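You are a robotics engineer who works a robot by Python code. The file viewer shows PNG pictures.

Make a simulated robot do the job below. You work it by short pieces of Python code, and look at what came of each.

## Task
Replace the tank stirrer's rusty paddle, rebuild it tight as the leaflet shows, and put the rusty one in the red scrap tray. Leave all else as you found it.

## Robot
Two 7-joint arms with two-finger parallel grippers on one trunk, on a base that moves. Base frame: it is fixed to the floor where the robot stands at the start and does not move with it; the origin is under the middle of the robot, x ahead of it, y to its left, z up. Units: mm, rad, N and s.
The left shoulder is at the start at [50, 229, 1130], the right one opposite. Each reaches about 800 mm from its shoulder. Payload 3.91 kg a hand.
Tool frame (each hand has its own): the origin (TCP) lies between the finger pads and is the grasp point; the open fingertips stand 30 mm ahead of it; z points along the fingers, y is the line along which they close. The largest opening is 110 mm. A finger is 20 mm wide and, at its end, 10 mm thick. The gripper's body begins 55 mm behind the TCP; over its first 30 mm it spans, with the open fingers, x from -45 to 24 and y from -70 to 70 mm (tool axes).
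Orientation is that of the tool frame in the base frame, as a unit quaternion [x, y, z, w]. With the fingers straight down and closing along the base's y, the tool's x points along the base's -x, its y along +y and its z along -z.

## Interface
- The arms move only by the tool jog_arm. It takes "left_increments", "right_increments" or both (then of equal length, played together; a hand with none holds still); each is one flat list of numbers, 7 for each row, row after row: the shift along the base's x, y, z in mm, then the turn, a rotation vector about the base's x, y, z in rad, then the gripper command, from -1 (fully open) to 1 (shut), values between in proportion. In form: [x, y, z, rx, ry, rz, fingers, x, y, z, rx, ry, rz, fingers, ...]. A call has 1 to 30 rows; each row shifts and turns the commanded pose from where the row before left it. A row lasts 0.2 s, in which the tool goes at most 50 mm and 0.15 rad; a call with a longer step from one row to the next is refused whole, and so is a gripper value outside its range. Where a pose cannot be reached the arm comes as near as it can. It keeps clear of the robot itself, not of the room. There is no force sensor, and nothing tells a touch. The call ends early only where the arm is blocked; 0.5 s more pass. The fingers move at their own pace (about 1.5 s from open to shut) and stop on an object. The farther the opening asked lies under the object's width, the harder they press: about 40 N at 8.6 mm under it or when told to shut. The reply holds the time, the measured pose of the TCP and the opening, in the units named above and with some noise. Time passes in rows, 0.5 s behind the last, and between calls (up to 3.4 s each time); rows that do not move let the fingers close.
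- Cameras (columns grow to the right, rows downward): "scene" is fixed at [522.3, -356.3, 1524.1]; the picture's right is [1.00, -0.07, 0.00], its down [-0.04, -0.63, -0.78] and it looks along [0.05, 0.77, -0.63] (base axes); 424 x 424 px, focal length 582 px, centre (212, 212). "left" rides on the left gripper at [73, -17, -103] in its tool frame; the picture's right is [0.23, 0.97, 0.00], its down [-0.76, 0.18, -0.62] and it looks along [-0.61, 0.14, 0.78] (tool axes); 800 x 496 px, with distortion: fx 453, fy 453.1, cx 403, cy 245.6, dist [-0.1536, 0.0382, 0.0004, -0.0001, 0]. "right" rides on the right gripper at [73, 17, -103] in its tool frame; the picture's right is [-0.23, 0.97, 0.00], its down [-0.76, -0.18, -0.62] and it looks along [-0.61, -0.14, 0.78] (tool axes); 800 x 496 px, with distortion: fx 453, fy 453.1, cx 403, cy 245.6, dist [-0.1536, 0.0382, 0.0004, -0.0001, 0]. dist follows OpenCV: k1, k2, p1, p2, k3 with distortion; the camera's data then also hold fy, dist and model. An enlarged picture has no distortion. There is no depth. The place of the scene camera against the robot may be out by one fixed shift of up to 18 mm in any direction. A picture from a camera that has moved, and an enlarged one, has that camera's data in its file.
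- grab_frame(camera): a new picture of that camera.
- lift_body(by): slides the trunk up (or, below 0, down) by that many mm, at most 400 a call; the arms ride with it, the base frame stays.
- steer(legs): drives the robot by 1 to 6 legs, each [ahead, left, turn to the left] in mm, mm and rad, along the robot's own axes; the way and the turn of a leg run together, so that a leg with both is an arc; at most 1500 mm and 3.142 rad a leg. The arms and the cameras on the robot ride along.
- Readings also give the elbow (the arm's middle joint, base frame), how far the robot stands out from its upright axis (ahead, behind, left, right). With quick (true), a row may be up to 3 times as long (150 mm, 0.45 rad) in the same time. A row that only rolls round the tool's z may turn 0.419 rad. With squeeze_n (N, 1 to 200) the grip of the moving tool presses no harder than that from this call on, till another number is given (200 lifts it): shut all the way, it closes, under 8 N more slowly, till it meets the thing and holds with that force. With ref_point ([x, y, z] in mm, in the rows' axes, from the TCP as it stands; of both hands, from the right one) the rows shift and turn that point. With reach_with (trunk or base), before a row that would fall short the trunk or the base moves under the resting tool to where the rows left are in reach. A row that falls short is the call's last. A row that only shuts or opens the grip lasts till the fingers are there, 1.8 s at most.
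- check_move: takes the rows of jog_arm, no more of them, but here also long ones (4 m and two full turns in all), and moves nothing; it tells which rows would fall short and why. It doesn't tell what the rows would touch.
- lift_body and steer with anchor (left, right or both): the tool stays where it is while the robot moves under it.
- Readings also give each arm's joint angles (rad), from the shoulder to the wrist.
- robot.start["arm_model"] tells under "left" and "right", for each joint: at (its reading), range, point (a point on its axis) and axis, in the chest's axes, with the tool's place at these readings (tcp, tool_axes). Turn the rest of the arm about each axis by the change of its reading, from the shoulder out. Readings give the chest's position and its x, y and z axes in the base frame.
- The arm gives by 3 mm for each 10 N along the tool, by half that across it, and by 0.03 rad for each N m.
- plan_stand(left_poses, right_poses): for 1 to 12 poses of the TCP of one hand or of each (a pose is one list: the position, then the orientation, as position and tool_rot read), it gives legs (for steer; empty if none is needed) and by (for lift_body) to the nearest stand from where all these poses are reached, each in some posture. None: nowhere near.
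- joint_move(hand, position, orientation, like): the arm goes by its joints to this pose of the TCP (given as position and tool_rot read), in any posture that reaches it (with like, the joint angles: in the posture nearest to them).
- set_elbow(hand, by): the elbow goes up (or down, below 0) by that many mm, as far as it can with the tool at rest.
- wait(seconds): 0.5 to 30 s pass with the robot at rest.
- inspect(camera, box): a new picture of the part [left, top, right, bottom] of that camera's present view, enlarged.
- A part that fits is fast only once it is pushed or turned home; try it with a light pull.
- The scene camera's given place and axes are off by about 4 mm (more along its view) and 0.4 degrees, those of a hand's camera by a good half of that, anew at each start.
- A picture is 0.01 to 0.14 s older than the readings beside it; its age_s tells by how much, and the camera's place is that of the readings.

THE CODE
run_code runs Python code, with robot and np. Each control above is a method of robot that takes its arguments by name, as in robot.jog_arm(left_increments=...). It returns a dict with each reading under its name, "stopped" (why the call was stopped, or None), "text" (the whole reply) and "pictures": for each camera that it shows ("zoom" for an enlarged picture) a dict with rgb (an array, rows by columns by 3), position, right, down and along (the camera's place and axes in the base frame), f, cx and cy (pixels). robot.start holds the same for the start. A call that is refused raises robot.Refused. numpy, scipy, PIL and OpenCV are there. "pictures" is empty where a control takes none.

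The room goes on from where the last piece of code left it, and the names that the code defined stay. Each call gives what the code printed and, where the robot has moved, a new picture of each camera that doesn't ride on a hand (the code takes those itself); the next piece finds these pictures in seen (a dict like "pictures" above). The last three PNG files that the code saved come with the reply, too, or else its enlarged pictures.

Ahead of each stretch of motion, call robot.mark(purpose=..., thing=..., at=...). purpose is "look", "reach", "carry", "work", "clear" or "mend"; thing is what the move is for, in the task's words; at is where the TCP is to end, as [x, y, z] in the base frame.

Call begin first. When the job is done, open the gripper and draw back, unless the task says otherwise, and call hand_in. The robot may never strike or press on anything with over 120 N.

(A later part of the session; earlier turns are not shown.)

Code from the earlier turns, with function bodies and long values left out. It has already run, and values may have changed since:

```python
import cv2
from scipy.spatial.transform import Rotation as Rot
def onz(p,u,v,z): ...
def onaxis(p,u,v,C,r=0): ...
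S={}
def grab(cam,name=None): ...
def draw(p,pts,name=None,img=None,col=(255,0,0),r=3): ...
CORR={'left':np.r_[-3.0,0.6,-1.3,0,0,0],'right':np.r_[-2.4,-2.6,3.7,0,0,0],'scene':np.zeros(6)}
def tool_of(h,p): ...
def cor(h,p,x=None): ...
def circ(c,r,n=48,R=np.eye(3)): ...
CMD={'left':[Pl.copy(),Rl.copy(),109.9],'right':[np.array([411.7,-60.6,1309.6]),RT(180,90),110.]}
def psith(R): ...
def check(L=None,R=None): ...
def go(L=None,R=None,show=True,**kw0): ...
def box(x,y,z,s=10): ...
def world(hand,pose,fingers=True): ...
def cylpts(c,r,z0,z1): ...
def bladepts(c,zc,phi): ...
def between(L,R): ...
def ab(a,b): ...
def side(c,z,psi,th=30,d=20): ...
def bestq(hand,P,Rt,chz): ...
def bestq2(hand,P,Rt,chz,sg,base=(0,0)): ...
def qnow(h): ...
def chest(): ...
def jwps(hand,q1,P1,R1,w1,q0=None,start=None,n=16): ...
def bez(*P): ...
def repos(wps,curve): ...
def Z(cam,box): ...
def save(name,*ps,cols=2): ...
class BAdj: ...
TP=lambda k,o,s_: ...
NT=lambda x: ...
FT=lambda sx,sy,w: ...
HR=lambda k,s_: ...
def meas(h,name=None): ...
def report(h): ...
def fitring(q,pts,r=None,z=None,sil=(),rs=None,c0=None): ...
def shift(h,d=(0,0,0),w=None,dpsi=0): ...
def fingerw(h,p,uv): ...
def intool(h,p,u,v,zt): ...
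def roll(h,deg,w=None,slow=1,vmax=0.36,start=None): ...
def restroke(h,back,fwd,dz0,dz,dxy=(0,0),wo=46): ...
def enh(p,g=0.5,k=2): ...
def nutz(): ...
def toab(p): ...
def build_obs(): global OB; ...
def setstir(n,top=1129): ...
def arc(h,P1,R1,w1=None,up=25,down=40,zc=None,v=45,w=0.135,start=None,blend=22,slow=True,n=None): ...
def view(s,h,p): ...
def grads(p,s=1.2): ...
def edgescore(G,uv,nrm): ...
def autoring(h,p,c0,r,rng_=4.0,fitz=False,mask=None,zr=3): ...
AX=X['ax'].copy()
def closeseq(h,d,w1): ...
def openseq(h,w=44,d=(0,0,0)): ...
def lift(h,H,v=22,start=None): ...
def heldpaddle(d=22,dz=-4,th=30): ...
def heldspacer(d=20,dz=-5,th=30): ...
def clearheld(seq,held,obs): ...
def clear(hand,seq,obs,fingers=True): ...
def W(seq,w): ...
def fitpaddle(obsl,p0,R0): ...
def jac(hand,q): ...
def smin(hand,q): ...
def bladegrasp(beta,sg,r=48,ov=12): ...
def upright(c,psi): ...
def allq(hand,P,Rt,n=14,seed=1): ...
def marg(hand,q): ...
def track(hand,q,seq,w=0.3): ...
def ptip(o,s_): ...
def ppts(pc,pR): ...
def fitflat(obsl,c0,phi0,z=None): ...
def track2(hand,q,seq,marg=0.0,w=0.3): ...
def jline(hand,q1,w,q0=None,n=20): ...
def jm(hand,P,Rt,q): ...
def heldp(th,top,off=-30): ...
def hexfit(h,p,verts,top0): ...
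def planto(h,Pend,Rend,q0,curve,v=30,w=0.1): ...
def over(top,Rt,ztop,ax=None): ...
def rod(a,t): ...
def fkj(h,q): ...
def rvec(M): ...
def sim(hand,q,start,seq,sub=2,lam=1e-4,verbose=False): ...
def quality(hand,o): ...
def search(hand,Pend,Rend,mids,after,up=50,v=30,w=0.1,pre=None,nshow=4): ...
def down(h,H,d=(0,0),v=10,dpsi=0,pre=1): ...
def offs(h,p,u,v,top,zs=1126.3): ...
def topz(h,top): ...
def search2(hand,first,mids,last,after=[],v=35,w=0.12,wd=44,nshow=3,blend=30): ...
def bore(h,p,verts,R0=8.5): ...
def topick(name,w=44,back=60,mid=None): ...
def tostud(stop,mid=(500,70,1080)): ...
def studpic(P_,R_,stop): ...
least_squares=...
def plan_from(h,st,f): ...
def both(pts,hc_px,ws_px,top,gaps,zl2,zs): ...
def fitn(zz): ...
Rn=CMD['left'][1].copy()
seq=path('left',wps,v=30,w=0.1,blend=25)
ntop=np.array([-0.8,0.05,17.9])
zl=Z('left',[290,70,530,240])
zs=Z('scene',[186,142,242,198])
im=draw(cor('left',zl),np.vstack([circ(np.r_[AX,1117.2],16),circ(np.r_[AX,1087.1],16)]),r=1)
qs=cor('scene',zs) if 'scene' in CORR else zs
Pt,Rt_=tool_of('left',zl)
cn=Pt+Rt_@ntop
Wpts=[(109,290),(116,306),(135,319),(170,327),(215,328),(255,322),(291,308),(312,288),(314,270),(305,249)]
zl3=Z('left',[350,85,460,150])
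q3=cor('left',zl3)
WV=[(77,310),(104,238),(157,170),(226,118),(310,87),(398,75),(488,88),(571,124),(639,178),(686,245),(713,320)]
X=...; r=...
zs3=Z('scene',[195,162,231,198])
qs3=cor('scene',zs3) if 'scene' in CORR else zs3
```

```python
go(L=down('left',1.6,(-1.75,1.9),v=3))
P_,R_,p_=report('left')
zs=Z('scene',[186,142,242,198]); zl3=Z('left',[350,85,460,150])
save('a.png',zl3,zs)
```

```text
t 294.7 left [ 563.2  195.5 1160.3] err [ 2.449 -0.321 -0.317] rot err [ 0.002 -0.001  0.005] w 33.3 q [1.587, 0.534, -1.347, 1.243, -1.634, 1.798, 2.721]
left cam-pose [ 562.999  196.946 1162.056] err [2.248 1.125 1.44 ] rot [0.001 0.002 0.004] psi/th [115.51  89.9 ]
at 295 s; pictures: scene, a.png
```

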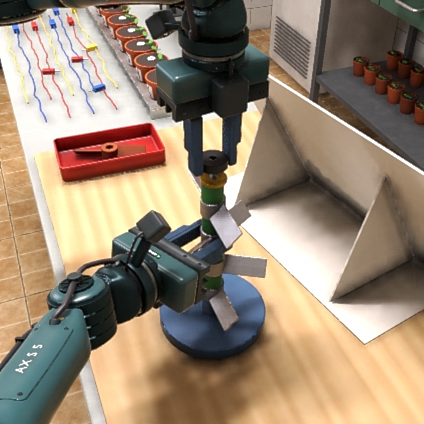

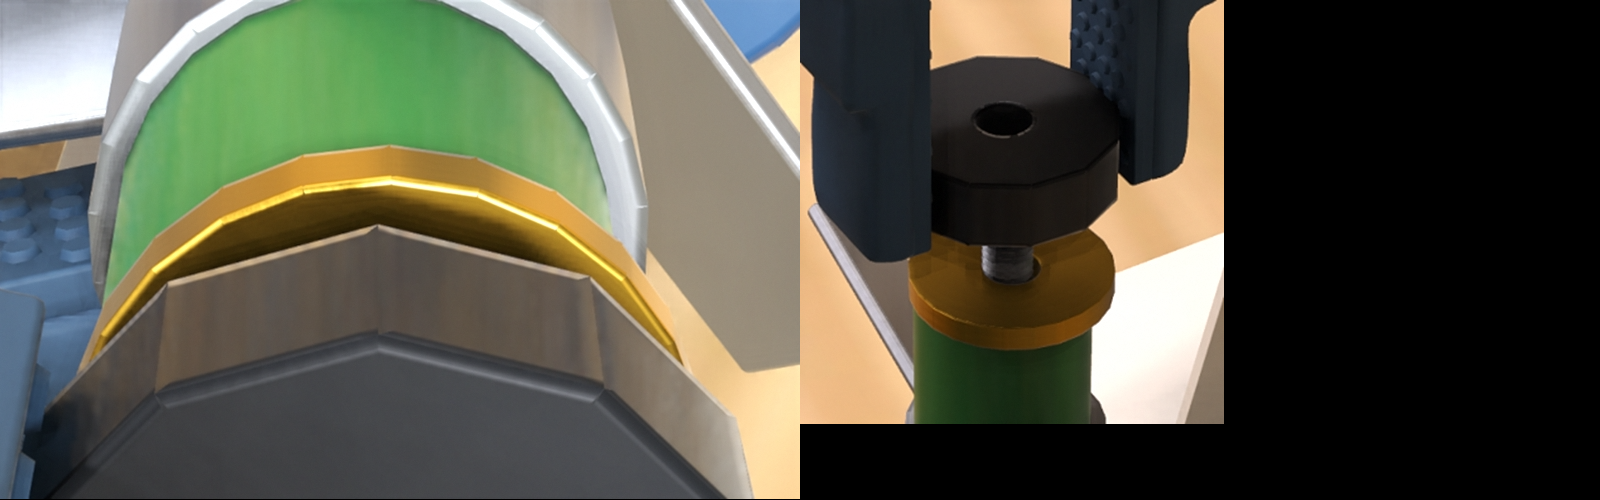

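```python
def nutoff(WV,npx,zl3,zs,zts):
    q3=cor('left',zl3); qs=cor('scene',zs) if 'scene' in CORR else zs
    Pt,Rt_=tool_of('left',zl3); cn=Pt+Rt_@ntop
    for zt in zts:
        zw=cn[2]-(zt-1117.0)
        X=np.array([onz(q3,u,v,zw) for u,v in WV]); r=least_squares(lambda x:np.hypot(X[:,0]-x[0],X[:,1]-x[1])-16.06,[564,194])
        print(zt,'hand',(cn[:2]-r.x[:2]+[0.55,0.25]).round(2),np.abs(r.fun).max().round(2),' scene',(onz(qs,*npx,zt)[:2]-AX).round(2))
nutoff([(102,340),(153,272),(222,220),(304,190),(390,177),(478,190),(559,225),(626,279),(672,345)],(203.5,119),zl3,zs,(1142.5,1143,1143.5,1144,1144.5))
```

```text
1142.5 hand [-0.64  1.73] 0.18  scene [-0.53  3.87]
1143 hand [-0.76  1.88] 0.16  scene [-0.58  3.12]
1143.5 hand [-0.88  2.02] 0.14  scene [-0.64  2.38]
1144 hand [-1.    2.17] 0.12  scene [-0.69  1.64]
1144.5 hand [-1.12  2.31] 0.1  scene [-0.74  0.89]
at 295 s; pictures: none, as the robot has not moved
```

```python
go(L=down('left',1.0,(0.4,-1.1),v=3))
P_,R_,p_=report('left')
zs=Z('scene',[186,142,242,198]); zl3=Z('left',[350,85,460,150])
save('a.png',zl3,zs)
```

```text
t 295.7 left [ 561.8  194.9 1159.8] err [0.649 0.179 0.183] rot err [ 0.002 -0.001  0.005] w 33.3 q [1.583, 0.532, -1.347, 1.246, -1.635, 1.794, 2.723]
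left cam-pose [ 561.934  195.55  1159.058] err [ 0.782  0.829 -0.559] rot [0.001 0.001 0.005] psi/th [115.59  89.9 ]
at 296 s; pictures: scene, a.png
```

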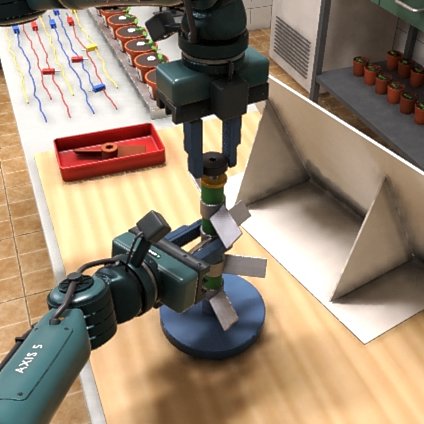

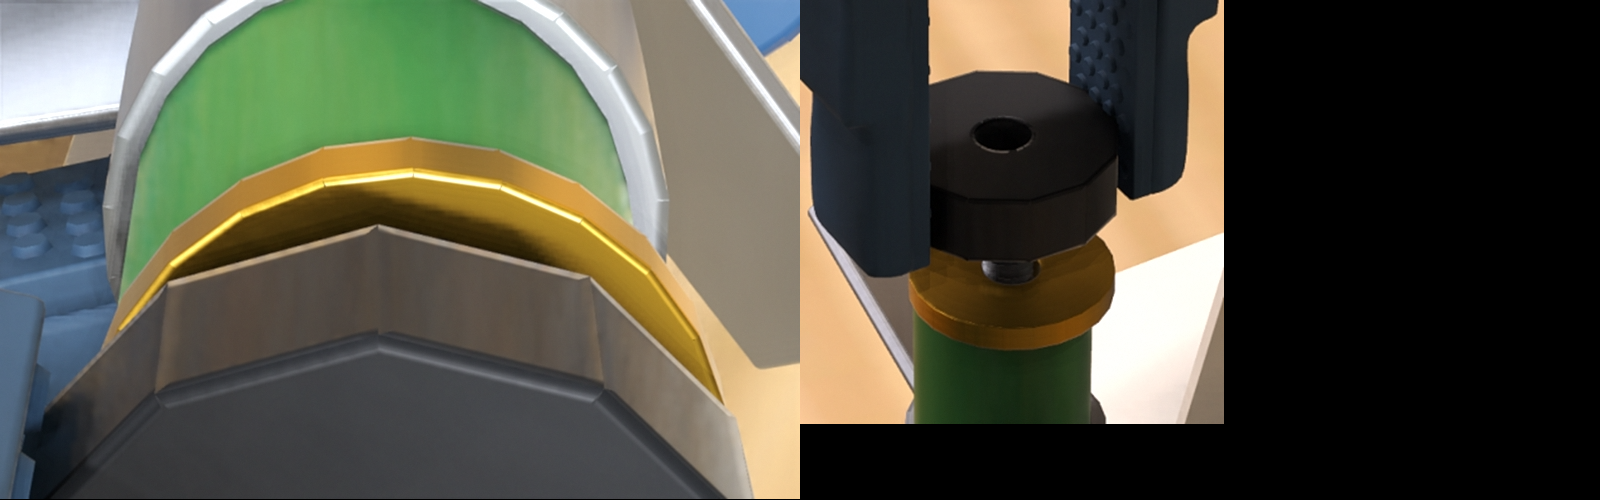

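```python
nutoff([(120,328),(172,262),(242,213),(324,181),(412,169),(501,183),(582,218),(650,271),(696,335)],(202,134),zl3,zs,(1141.5,1142,1142.5,1143))
```

```text
1141.5 hand [-0.9   0.48] 0.1  scene [-0.93  1.33]
1142 hand [-1.02  0.62] 0.09  scene [-0.98  0.59]
1142.5 hand [-1.14  0.76] 0.07  scene [-1.03 -0.15]
1143 hand [-1.26  0.9 ] 0.06  scene [-1.08 -0.88]
at 296 s; pictures: none, as the robot has not moved
```

```python
go(L=down('left',4.6,(0.6,-0.3),v=2.5))
P_,R_,p_=report('left')
zs=Z('scene',[186,142,242,198]); zl3=Z('left',[350,85,460,150])
save('a.png',zl3,zs)
try: nutz()
except Exception as e: print(e)
```

```text
t 296.8 left [ 563.5  194.3 1155.4] err [ 1.749 -0.121  0.383] rot err [ 0.003 -0.002  0.005] w 32.6 q [1.578, 0.532, -1.351, 1.246, -1.641, 1.787, 2.724]
left cam-pose [ 564.057  193.828 1156.057] err [ 2.305 -0.593  1.041] rot [0.004 0.    0.005] psi/th [115.61  89.79]
nut top [ 563.856  194.559 1137.862] 0.94
at 297 s; pictures: scene, a.png
```

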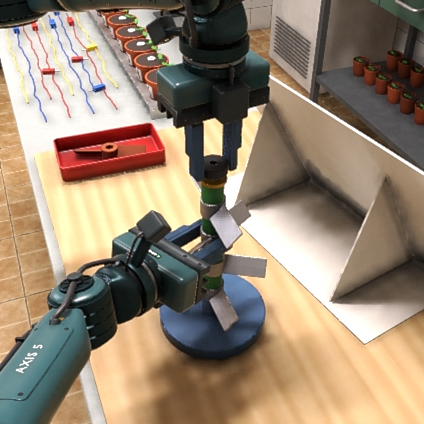

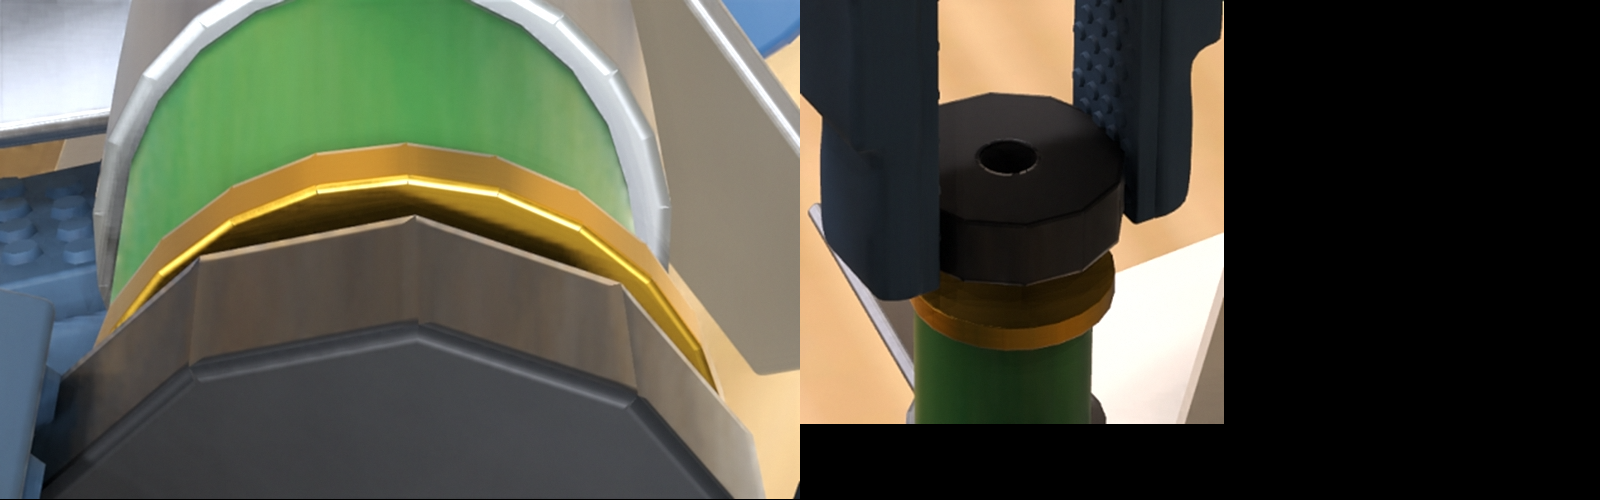

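```python
seq=roll('left',-300)
print(len(seq),[int(round(psith(s[1])[0])) for s in seq],seq[-1][2])
for i,s in enumerate(seq): s[0]=s[0]+[0,0,-1.3*(i+1)/len(seq)]
clear('left',W(seq,34),OB); between(seq,[CMD['right']]); check(L=seq)
import dis
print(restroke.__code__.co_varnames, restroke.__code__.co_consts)
```

```text
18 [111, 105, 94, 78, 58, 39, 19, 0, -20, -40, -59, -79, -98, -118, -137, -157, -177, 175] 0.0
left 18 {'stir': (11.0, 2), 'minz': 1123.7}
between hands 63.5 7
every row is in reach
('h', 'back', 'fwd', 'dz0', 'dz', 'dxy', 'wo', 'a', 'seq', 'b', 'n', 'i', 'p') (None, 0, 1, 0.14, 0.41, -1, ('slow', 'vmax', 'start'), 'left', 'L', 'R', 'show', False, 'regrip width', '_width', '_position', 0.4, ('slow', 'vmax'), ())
at 297 s; pictures: scene
```

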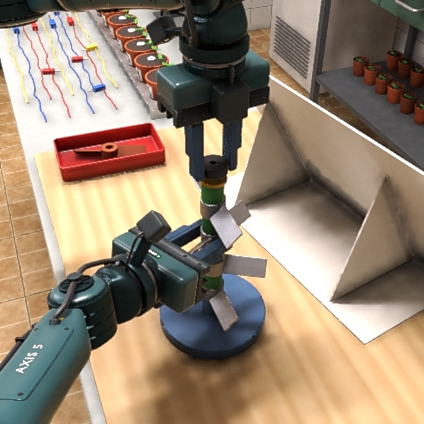

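```python
robot.mark(purpose="work", thing="nut", at=[float(x) for x in over(ntop,CMD['left'][1],1132.8)])
go(L=seq)
report('left'); report('right')
nutz()
zs=Z('scene',[186,142,242,198]); zl=Z('left',[290,70,530,240])
save('a.png',zl,zs)
```

```text
t 300.8 left [ 563.4  193.8 1154.4] err [ 1.649 -0.621  0.683] rot err [0.004 0.002 0.006] w 32.5 q [1.602, 0.532, -1.396, 1.241, -1.607, 1.763, -2.512]
left cam-pose [ 562.821  194.907 1154.22 ] err [1.07  0.486 0.503] rot [0.003 0.002 0.005] psi/th [175.6   89.89]
right cam-pose [ 549.973  177.336 1031.602] err [ 1.17  -2.314 -1.263] rot [-0.002  0.003 -0.004] psi/th [47.05 10.21]
nut top [ 552.012  195.164 1140.714] 0.5
at 301 s; pictures: scene, a.png
```

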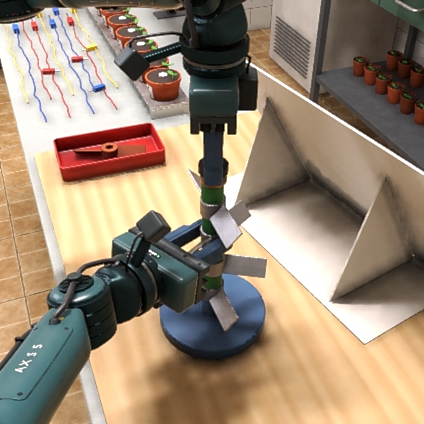

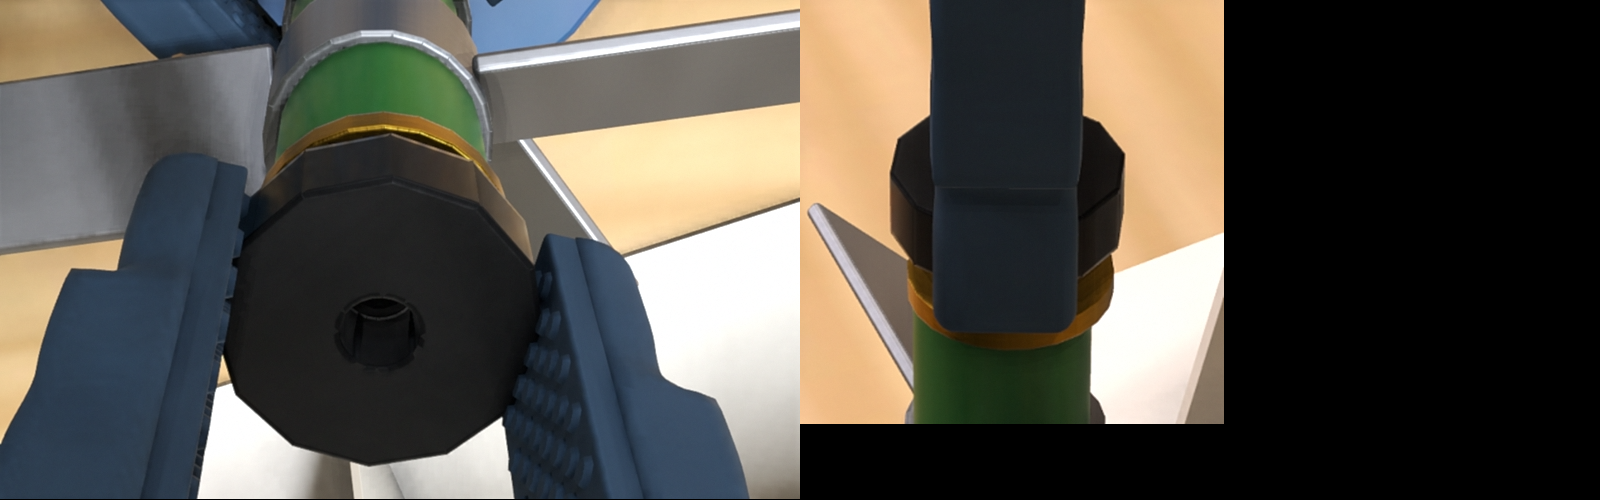

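```python
def regrip(back=300,wo=46,d=(0,0,0)):
    a=CMD['left']
    s=[[a[0].copy(),a[1].copy(),wo]]
    rl=roll('left',back,w=wo,vmax=0.41,start=s[-1])
    for i,p in enumerate(rl): p[0]=p[0]+np.array(d)*(i+1)/len(rl); p[2]=wo
    rl[-1][2]=42
    b=rl[-1]
    s=s+rl+[[b[0].copy(),b[1].copy(),40],[b[0].copy(),b[1].copy(),0]]
    go(L=s)
def stroke(deg=-300,dz=-1.04,vmax=0.4,slow=1):
    s=roll('left',deg,vmax=vmax,slow=slow)
    for i,p in enumerate(s): p[0]=p[0]+[0,0,dz*(i+1)/len(s)]; p[2]=0
    go(L=s)
regrip()
nutz()
report('left')
zs=Z('scene',[186,142,242,198]); zl=Z('left',[290,70,530,240])
save('a.png',zl,zs)
```

```text
t 305.8 left [ 564.   194.3 1154.8] err [ 2.249 -0.121  1.083] rot err [-0.002 -0.003  0.002] w 34.6 q [1.567, 0.538, -1.346, 1.255, -1.646, 1.778, 2.723]
nut top [ 563.861  194.559 1136.884] 0.94
left cam-pose [ 562.111  194.693 1153.376] err [ 0.359  0.273 -0.341] rot [ 0.001 -0.005  0.001] psi/th [115.38  90.08]
at 306 s; pictures: scene, a.png
```

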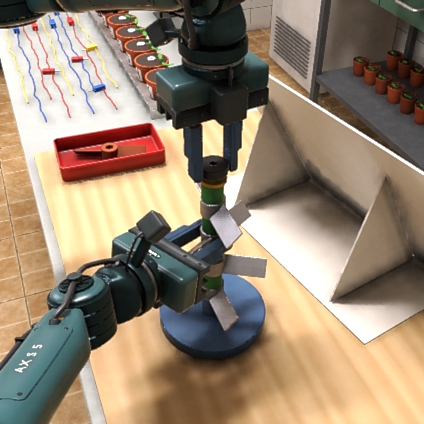

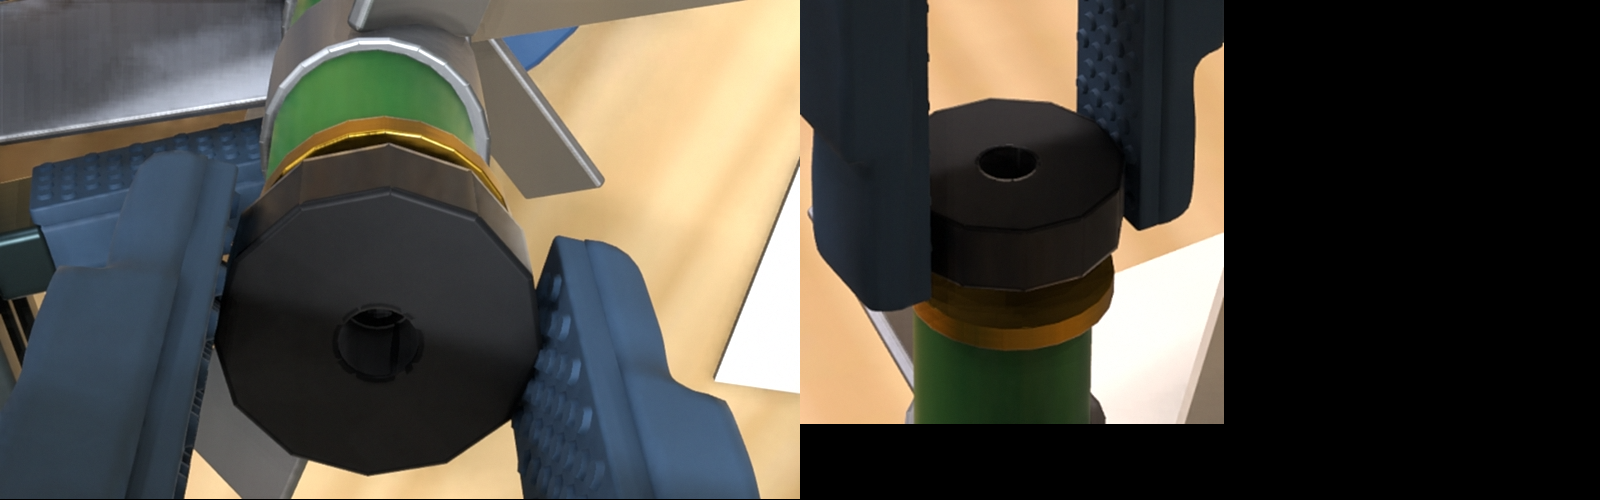

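```python
for k in range(2):
    stroke()
    print('right',S['right_position'],S['right_width'])
    regrip()
    nutz()
zs=Z('scene',[186,142,242,198]); zl=Z('left',[290,70,530,240])
save('a.png',zl,zs)
```

```text
t 309.4 left [ 561.2  193.7 1152.7] err [-0.551 -0.721  0.023] rot err [ 0.006  0.002 -0.   ] w 34.6 q [1.597, 0.538, -1.4, 1.248, -1.609, 1.756, -2.515]
right [548.9, 178.4, 1032.7] 32.8
t 314.1 left [ 562.1  193.7 1151.3] err [ 0.349 -0.721 -1.377] rot err [ 0.001 -0.003  0.005] w 34.3 q [1.574, 0.538, -1.356, 1.255, -1.641, 1.777, 2.724]
nut top [ 563.731  194.568 1135.903] 0.93
t 317.7 left [ 561.9  193.7 1150.1] err [ 0.149 -0.721 -1.537] rot err [ 0.002  0.002 -0.006] w 34.2 q [1.599, 0.536, -1.401, 1.244, -1.606, 1.756, -2.52]
right [548.9, 178.4, 1032.7] 32.8
t 322.6 left [ 564.1  194.9 1150.4] err [ 2.349  0.479 -1.237] rot err [ 0.002 -0.004 -0.002] w 32.3 q [1.564, 0.536, -1.344, 1.255, -1.651, 1.78, 2.719]
nut top [ 563.736  194.568 1134.757] 0.93
at 323 s; pictures: scene, a.png
```

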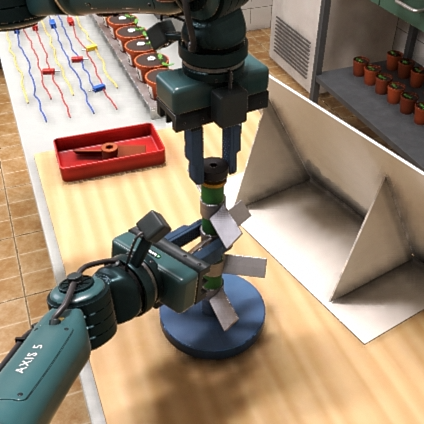

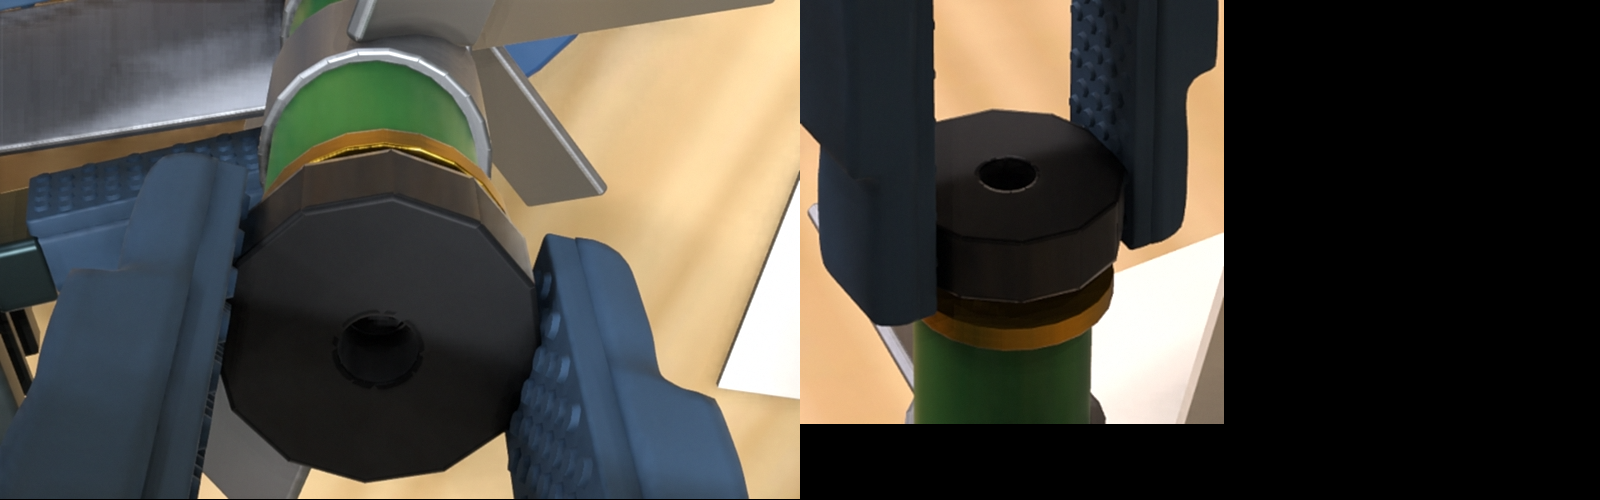

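```python
stroke()
print('right',S['right_position'],S['right_width'])
regrip(d=(0,0,0.8))
nutz(); report('left'); report('right')
zs=Z('scene',[186,142,242,198]); zl=Z('left',[290,70,530,240])
save('a.png',zl,zs)
```

```text
t 326.2 left [ 562.8  193.6 1149.1] err [ 1.049 -0.821 -1.497] rot err [ 0.002 -0.    -0.   ] w 32.6 q [1.593, 0.538, -1.4, 1.251, -1.613, 1.754, -2.515]
right [549.0, 178.4, 1032.7] 32.8
t 331.5 left [ 563.   194.  1150.3] err [ 1.249 -0.421 -1.097] rot err [ 0.002 -0.001  0.   ] w 34.5 q [1.566, 0.536, -1.346, 1.253, -1.648, 1.778, 2.723]
nut top [ 563.741  194.567 1133.773] 0.94
left cam-pose [ 563.226  195.143 1149.359] err [ 1.475  0.722 -2.038] rot [ 0.003 -0.001  0.001] psi/th [115.38  89.86]
right cam-pose [ 550.05   177.309 1031.599] err [ 1.248 -2.341 -1.266] rot [-0.002  0.004 -0.003] psi/th [47.08 10.23]
at 332 s; pictures: scene, a.png
```

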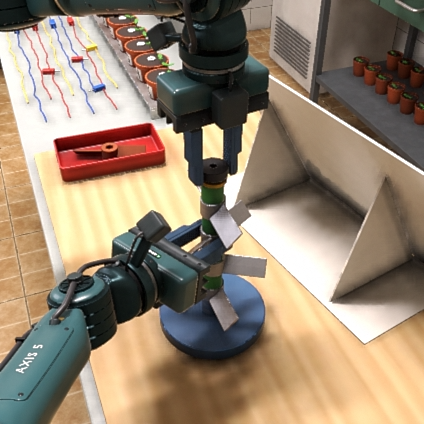

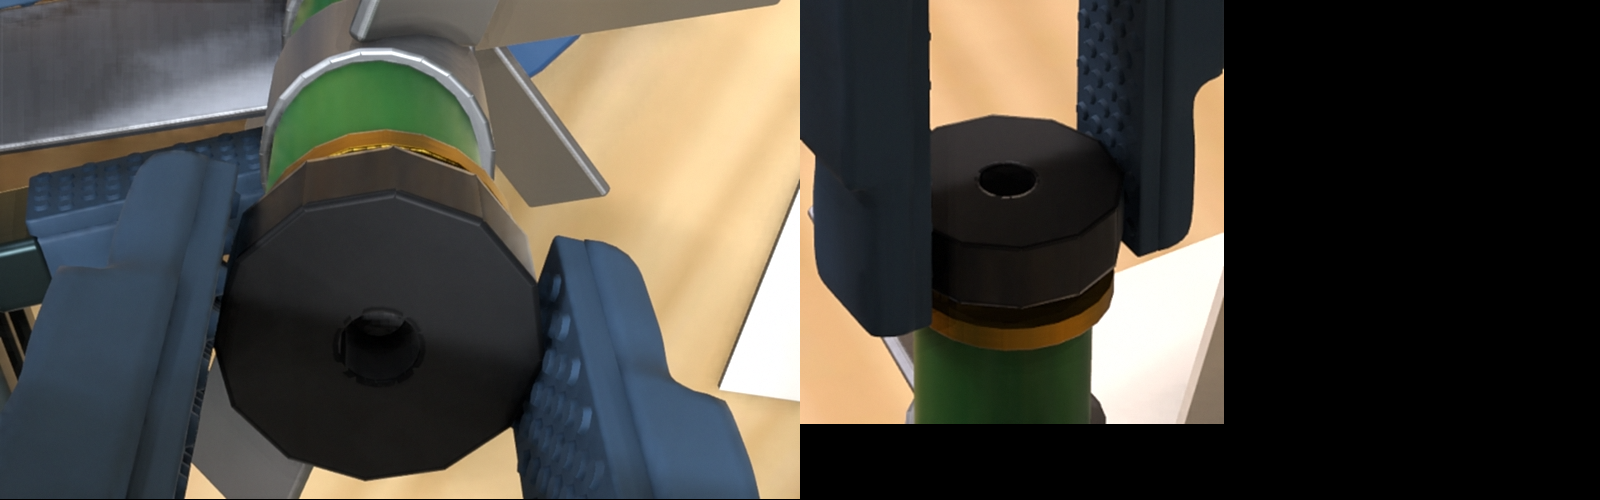

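```python
def tq(tag=''):
    out=[]
    for h in ('left','right'):
        p=grab(h); P,Rm=tool_of(h,p)
        Rr=Rot.from_quat(S[h+'_tool_rot']).as_matrix()
        e1=Rot.from_matrix(Rm@CMD[h][1].T).as_rotvec(); e2=Rot.from_matrix(Rr@CMD[h][1].T).as_rotvec()
        out.append((h,round(e1[2],4),round(e2[2],4),S[h+'_width'],np.round(P,1).tolist()))
    print(tag,round(psith(CMD['left'][1])[0],1),out, S['left_joint angles'][-1])
tq('start')
ZR0=Z('right',[290,80,550,300]); ZL0=Z('left',[290,100,530,240])
stroke(-210,-0.73)
tq()
ZR1=Z('right',[290,80,550,300]); ZL1=Z('left',[290,100,530,240])
save('a.png',ZL0,ZL1,ZR0,ZR1)
```

```text
start 115.3 [('left', np.float64(0.0014), np.float64(0.0004), 34.5, [563.2, 195.1, 1149.4]), ('right', np.float64(-0.0032), np.float64(-0.0026), 32.8, [550.1, 177.3, 1031.6])] 2.723
t 334.5 left [ 564.   194.1 1148. ] err [ 2.249 -0.321 -2.667] rot err [-0.    -0.    -0.001] w 34.5 q [1.588, 0.538, -1.388, 1.25, -1.616, 1.758, -0.946]
 -94.7 [('left', np.float64(-0.0013), np.float64(-0.0014), 34.5, [564.3, 194.1, 1148.4]), ('right', np.float64(-0.0036), np.float64(-0.0058), 32.8, [550.0, 177.3, 1031.4])] -0.946
at 334 s; pictures: scene, a.png
```

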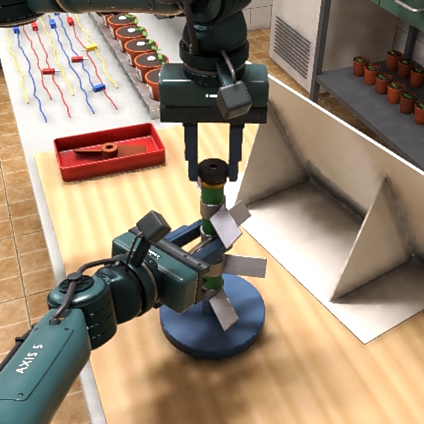

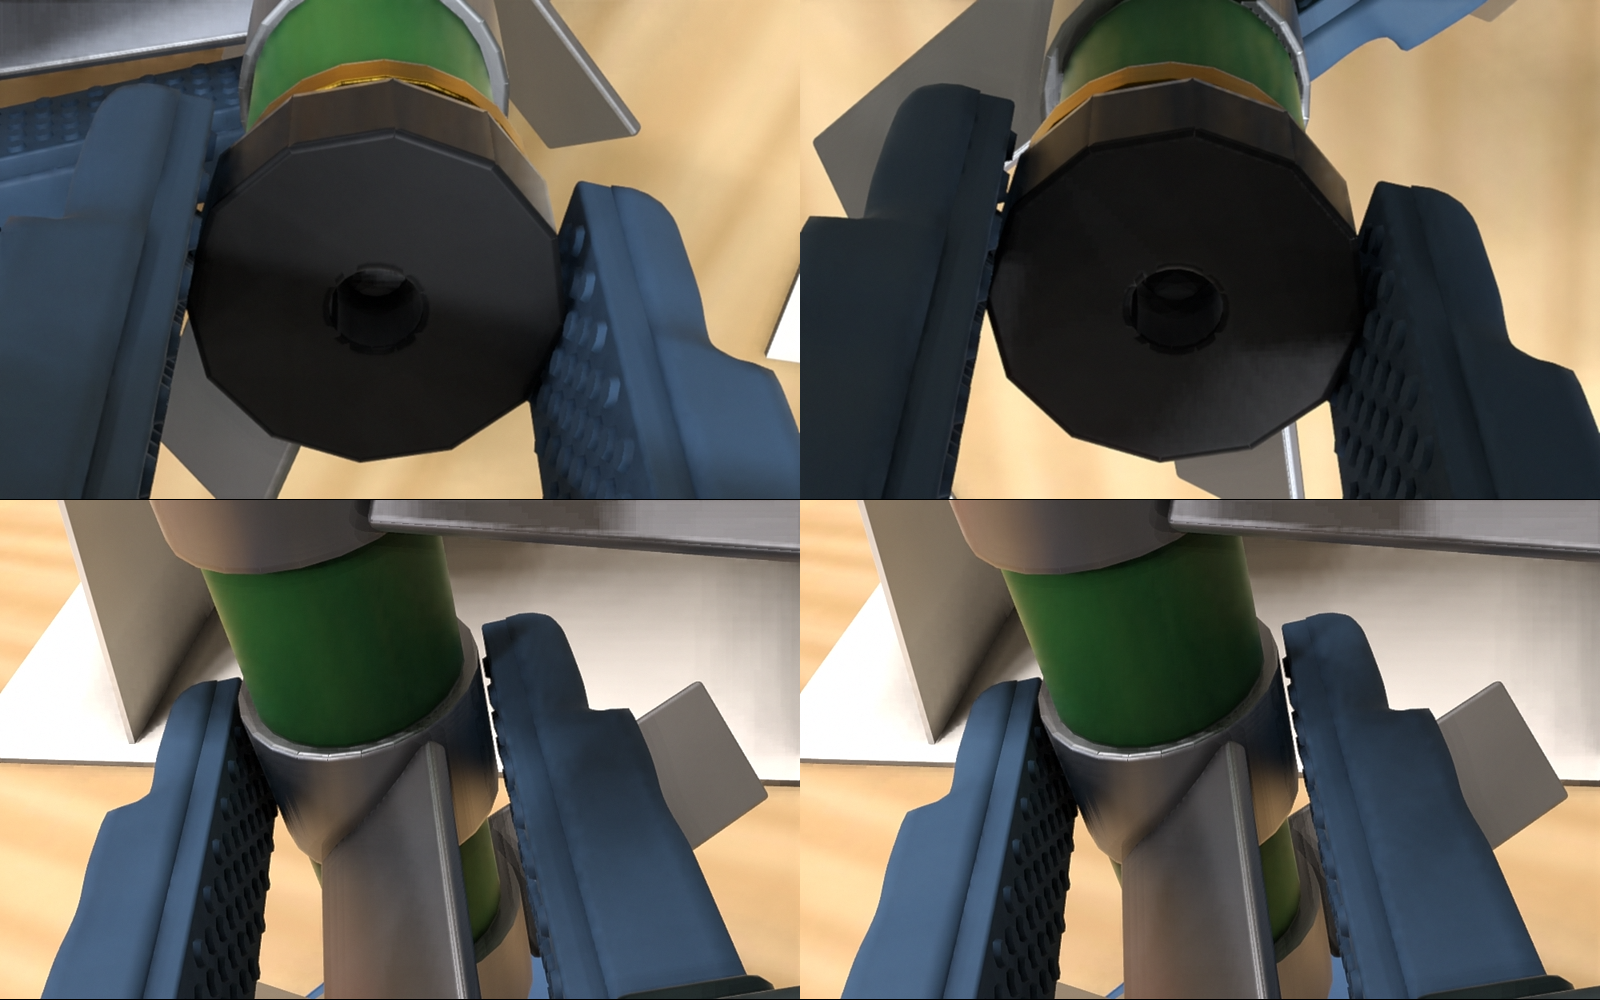

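```python
def lag():
    p=grab('left'); P,Rm=tool_of('left',p)
    Rr=Rot.from_quat(S['left_tool_rot']).as_matrix()
    return 0.5*(Rot.from_matrix(Rm@CMD['left'][1].T).as_rotvec()[2]+Rot.from_matrix(Rr@CMD['left'][1].T).as_rotvec()[2])
def turn(deg,n):
    a=CMD['left']; s=[]
    for i in range(1,n+1):
        s.append([a[0]+[0,0,deg/360*1.25*i/n],Rot.from_rotvec([0,0,np.radians(deg*i/n)]).as_matrix()@a[1],0])
    go(L=s)
for k in range(2):
    turn(-45,5)
    tq(); 
    ZR1=Z('right',[290,80,550,300]); ZL1=Z('left',[290,100,530,240])
    df=np.abs(ZR1['rgb'].astype(int)-ZR0['rgb']).mean(); print('lag',lag(),'right view change',df)
    if lag()>0.012: break
save('a.png',ZL0,ZL1,ZR0,ZR1)
```

```text
t 335.8 left [ 563.8  194.2 1147.8] err [ 2.049 -0.221 -2.71 ] rot err [0.002 0.001 0.007] w 34.5 q [1.592, 0.538, -1.395, 1.248, -1.613, 1.754, -1.723]
 -139.7 [('left', np.float64(0.0053), np.float64(0.0072), 34.5, [563.9, 193.3, 1148.2]), ('right', np.float64(-0.0038), np.float64(-0.0038), 32.8, [550.0, 177.4, 1031.3])] -1.723
lag 0.006212380703016199 right view change 13.66625167000668
t 337.2 left [ 563.7  194.6 1147.7] err [ 1.949  0.179 -2.654] rot err [-0.     0.     0.002] w 34.5 q [1.593, 0.539, -1.4, 1.25, -1.609, 1.752, -2.513]
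 175.3 [('left', np.float64(0.001), np.float64(0.002), 34.5, [563.1, 194.3, 1148.6]), ('right', np.float64(-0.0046), np.float64(-0.0044), 32.8, [549.9, 177.3, 1031.2])] -2.513
lag 0.0014741782737186476 right view change 10.885364061456245
at 337 s; pictures: scene, a.png
```

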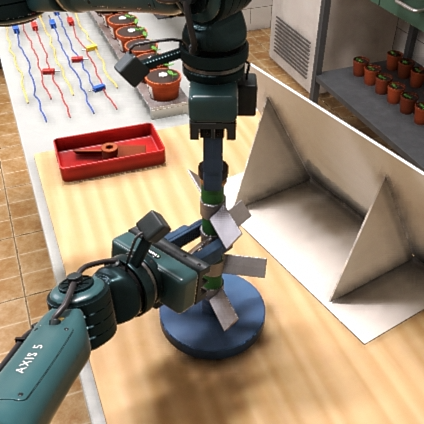

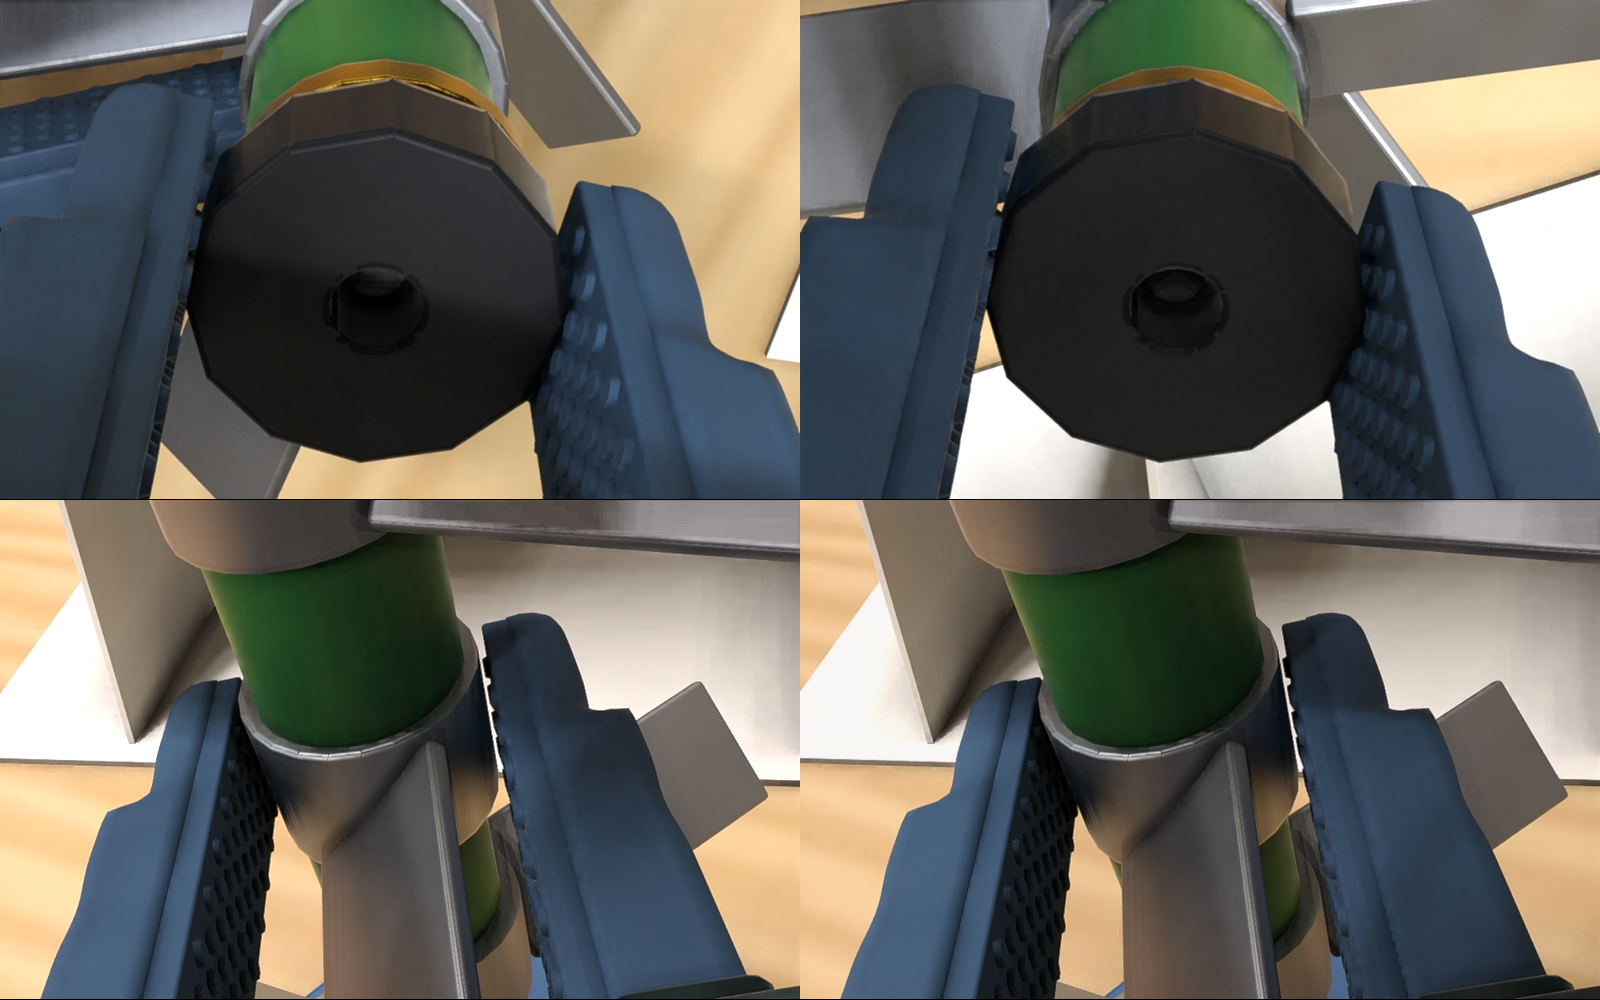

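```python
regrip(back=180,d=(0,0,0.6))
tq('regrip')
ZL0=Z('left',[290,100,530,240]); ZR0=Z('right',[290,80,550,300])
turn(-20,3)
tq(); print(lag())
ZR1=Z('right',[290,80,550,300]); ZL1=Z('left',[290,100,530,240])
save('a.png',ZL0,ZL1,ZR0,ZR1)
```

```text
t 340.9 left [ 562.   193.1 1148.5] err [ 0.249 -1.321 -2.454] rot err [-0.004  0.    -0.   ] w 34.5 q [1.587, 0.541, -1.386, 1.253, -1.616, 1.756, 0.628]
regrip -4.7 [('left', np.float64(0.0017), np.float64(-0.0), 34.5, [562.9, 194.1, 1149.2]), ('right', np.float64(-0.0039), np.float64(-0.0038), 32.8, [550.0, 177.4, 1031.2])] 0.628
t 341.9 left [ 562.2  193.4 1148.5] err [ 0.449 -1.021 -2.385] rot err [-0.002  0.     0.002] w 34.5 q [1.588, 0.541, -1.388, 1.251, -1.614, 1.756, 0.281]
 -24.7 [('left', np.float64(0.0036), np.float64(0.0018), 34.5, [563.4, 195.1, 1148.4]), ('right', np.float64(-0.0046), np.float64(-0.0044), 32.8, [549.9, 177.3, 1031.1])] 0.281
0.00267916506934168
at 342 s; pictures: scene, a.png
```

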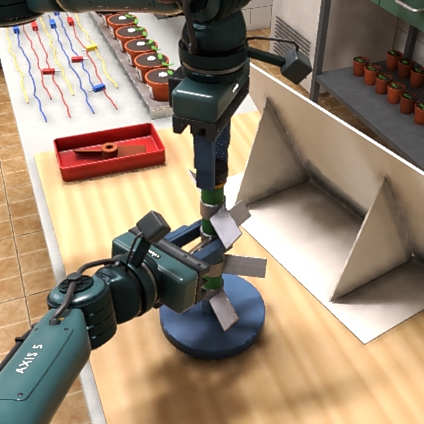

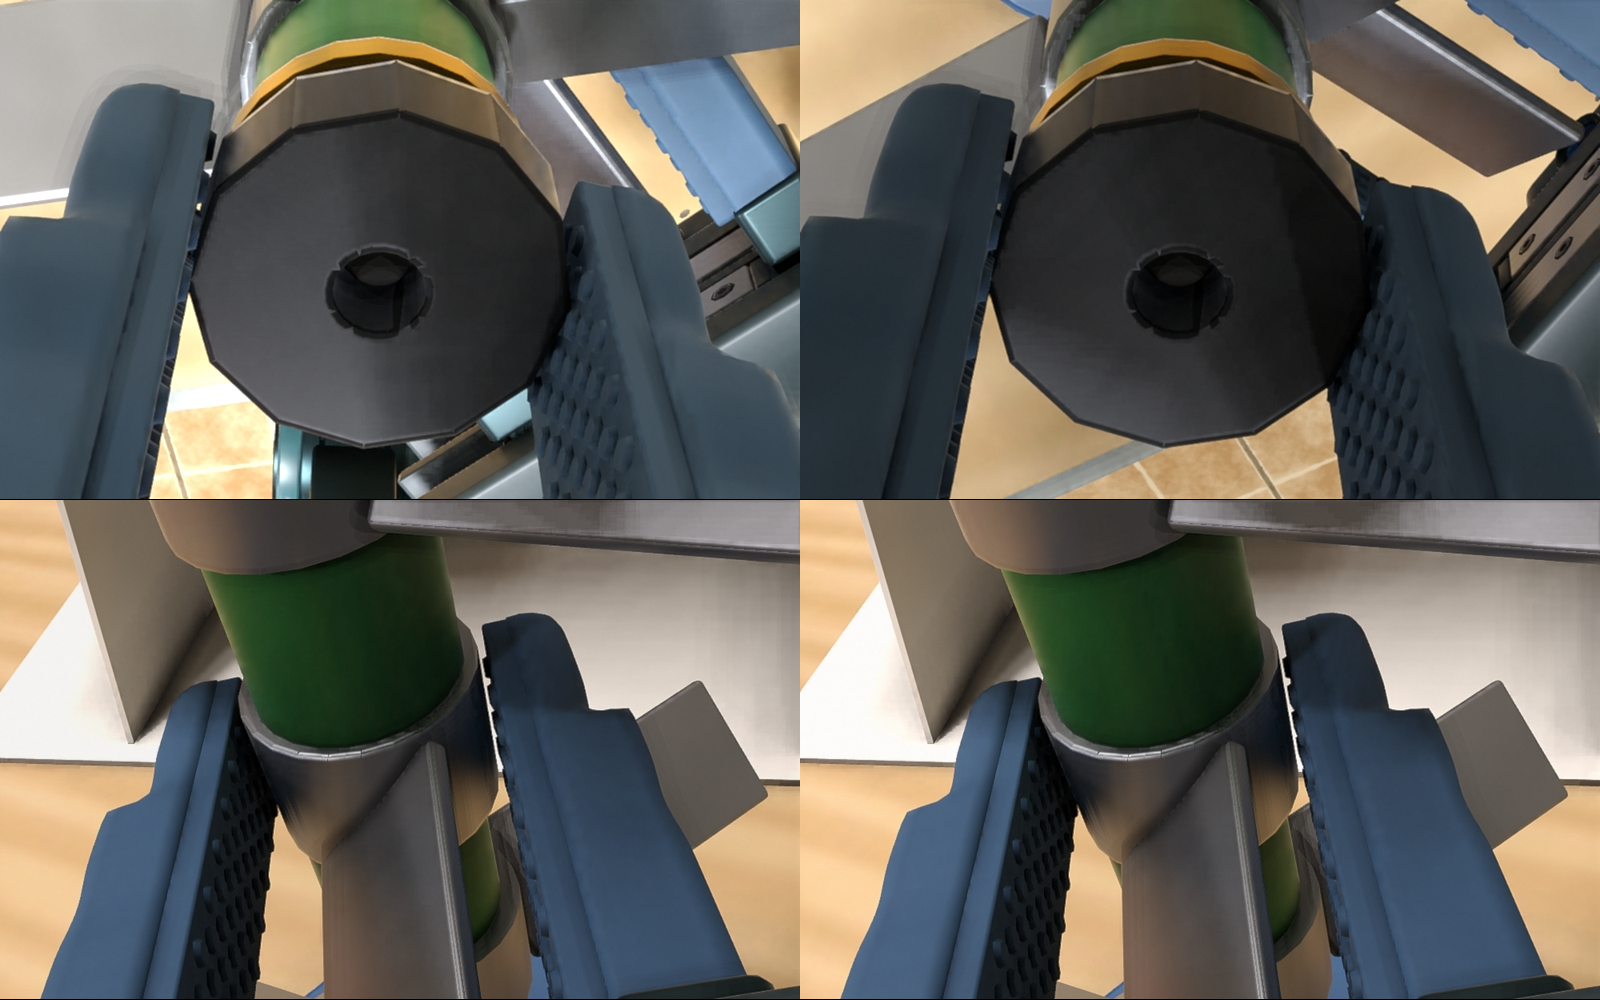

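```python
def same(A,B,box):
    x0,y0,x1,y1=box
    g=lambda p: cv2.cvtColor(p['rgb'],cv2.COLOR_RGB2GRAY).astype(np.float32)
    a=g(A); b=g(B)
    t=a[y0:y1,x0:x1]; m=cv2.matchTemplate(b[max(0,y0-20):y1+20,max(0,x0-30):x1+30],t,cv2.TM_CCOEFF_NORMED)
    _,sc,_,loc=cv2.minMaxLoc(m)
    return (loc[0]-min(30,x0),loc[1]-min(20,y0),round(sc,2))
for k in range(4):
    turn(-35,4)
    tq()
    ZR1=Z('right',[290,80,550,300]); ZL1=Z('left',[290,100,530,240])
    sb=same(ZR0,ZR1,(420,380,500,470)); sn=same(ZL0,ZL1,(340,90,460,140))
    l=lag(); print('lag',round(l,4),'blade shift',sb,'nut shift',sn)
    if l>0.011 or abs(sb[0])>3 or abs(sn[0])>4: break
save('a.png',ZL0,ZL1,ZR0,ZR1)
```

```text
t 343.4 left [ 563.2  196.1 1148.4] err [ 1.449  1.679 -2.363] rot err [0.    0.004 0.006] w 34.5 q [1.59, 0.539, -1.393, 1.248, -1.611, 1.758, -0.328]
 -59.7 [('left', np.float64(0.0058), np.float64(0.0064), 34.5, [564.2, 195.6, 1147.6]), ('right', np.float64(-0.006), np.float64(-0.0044), 32.8, [549.9, 177.4, 1031.0])] -0.328
lag 0.0061 blade shift (0, 0, 1.0) nut shift (0, 0, 0.92)
t 344.6 left [ 563.2  195.2 1148.5] err [ 1.449  0.779 -2.142] rot err [0.001 0.001 0.014] w 34.5 q [1.593, 0.538, -1.398, 1.248, -1.611, 1.756, -0.932]
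 -94.7 [('left', np.float64(0.0133), np.float64(0.0142), 34.5, [565.0, 195.7, 1149.2]), ('right', np.float64(-0.0068), np.float64(-0.0069), 32.8, [551.2, 178.1, 1032.2])] -0.932
lag 0.0137 blade shift (0, 0, 1.0) nut shift (0, 0, 0.94)
at 345 s; pictures: scene, a.png
```

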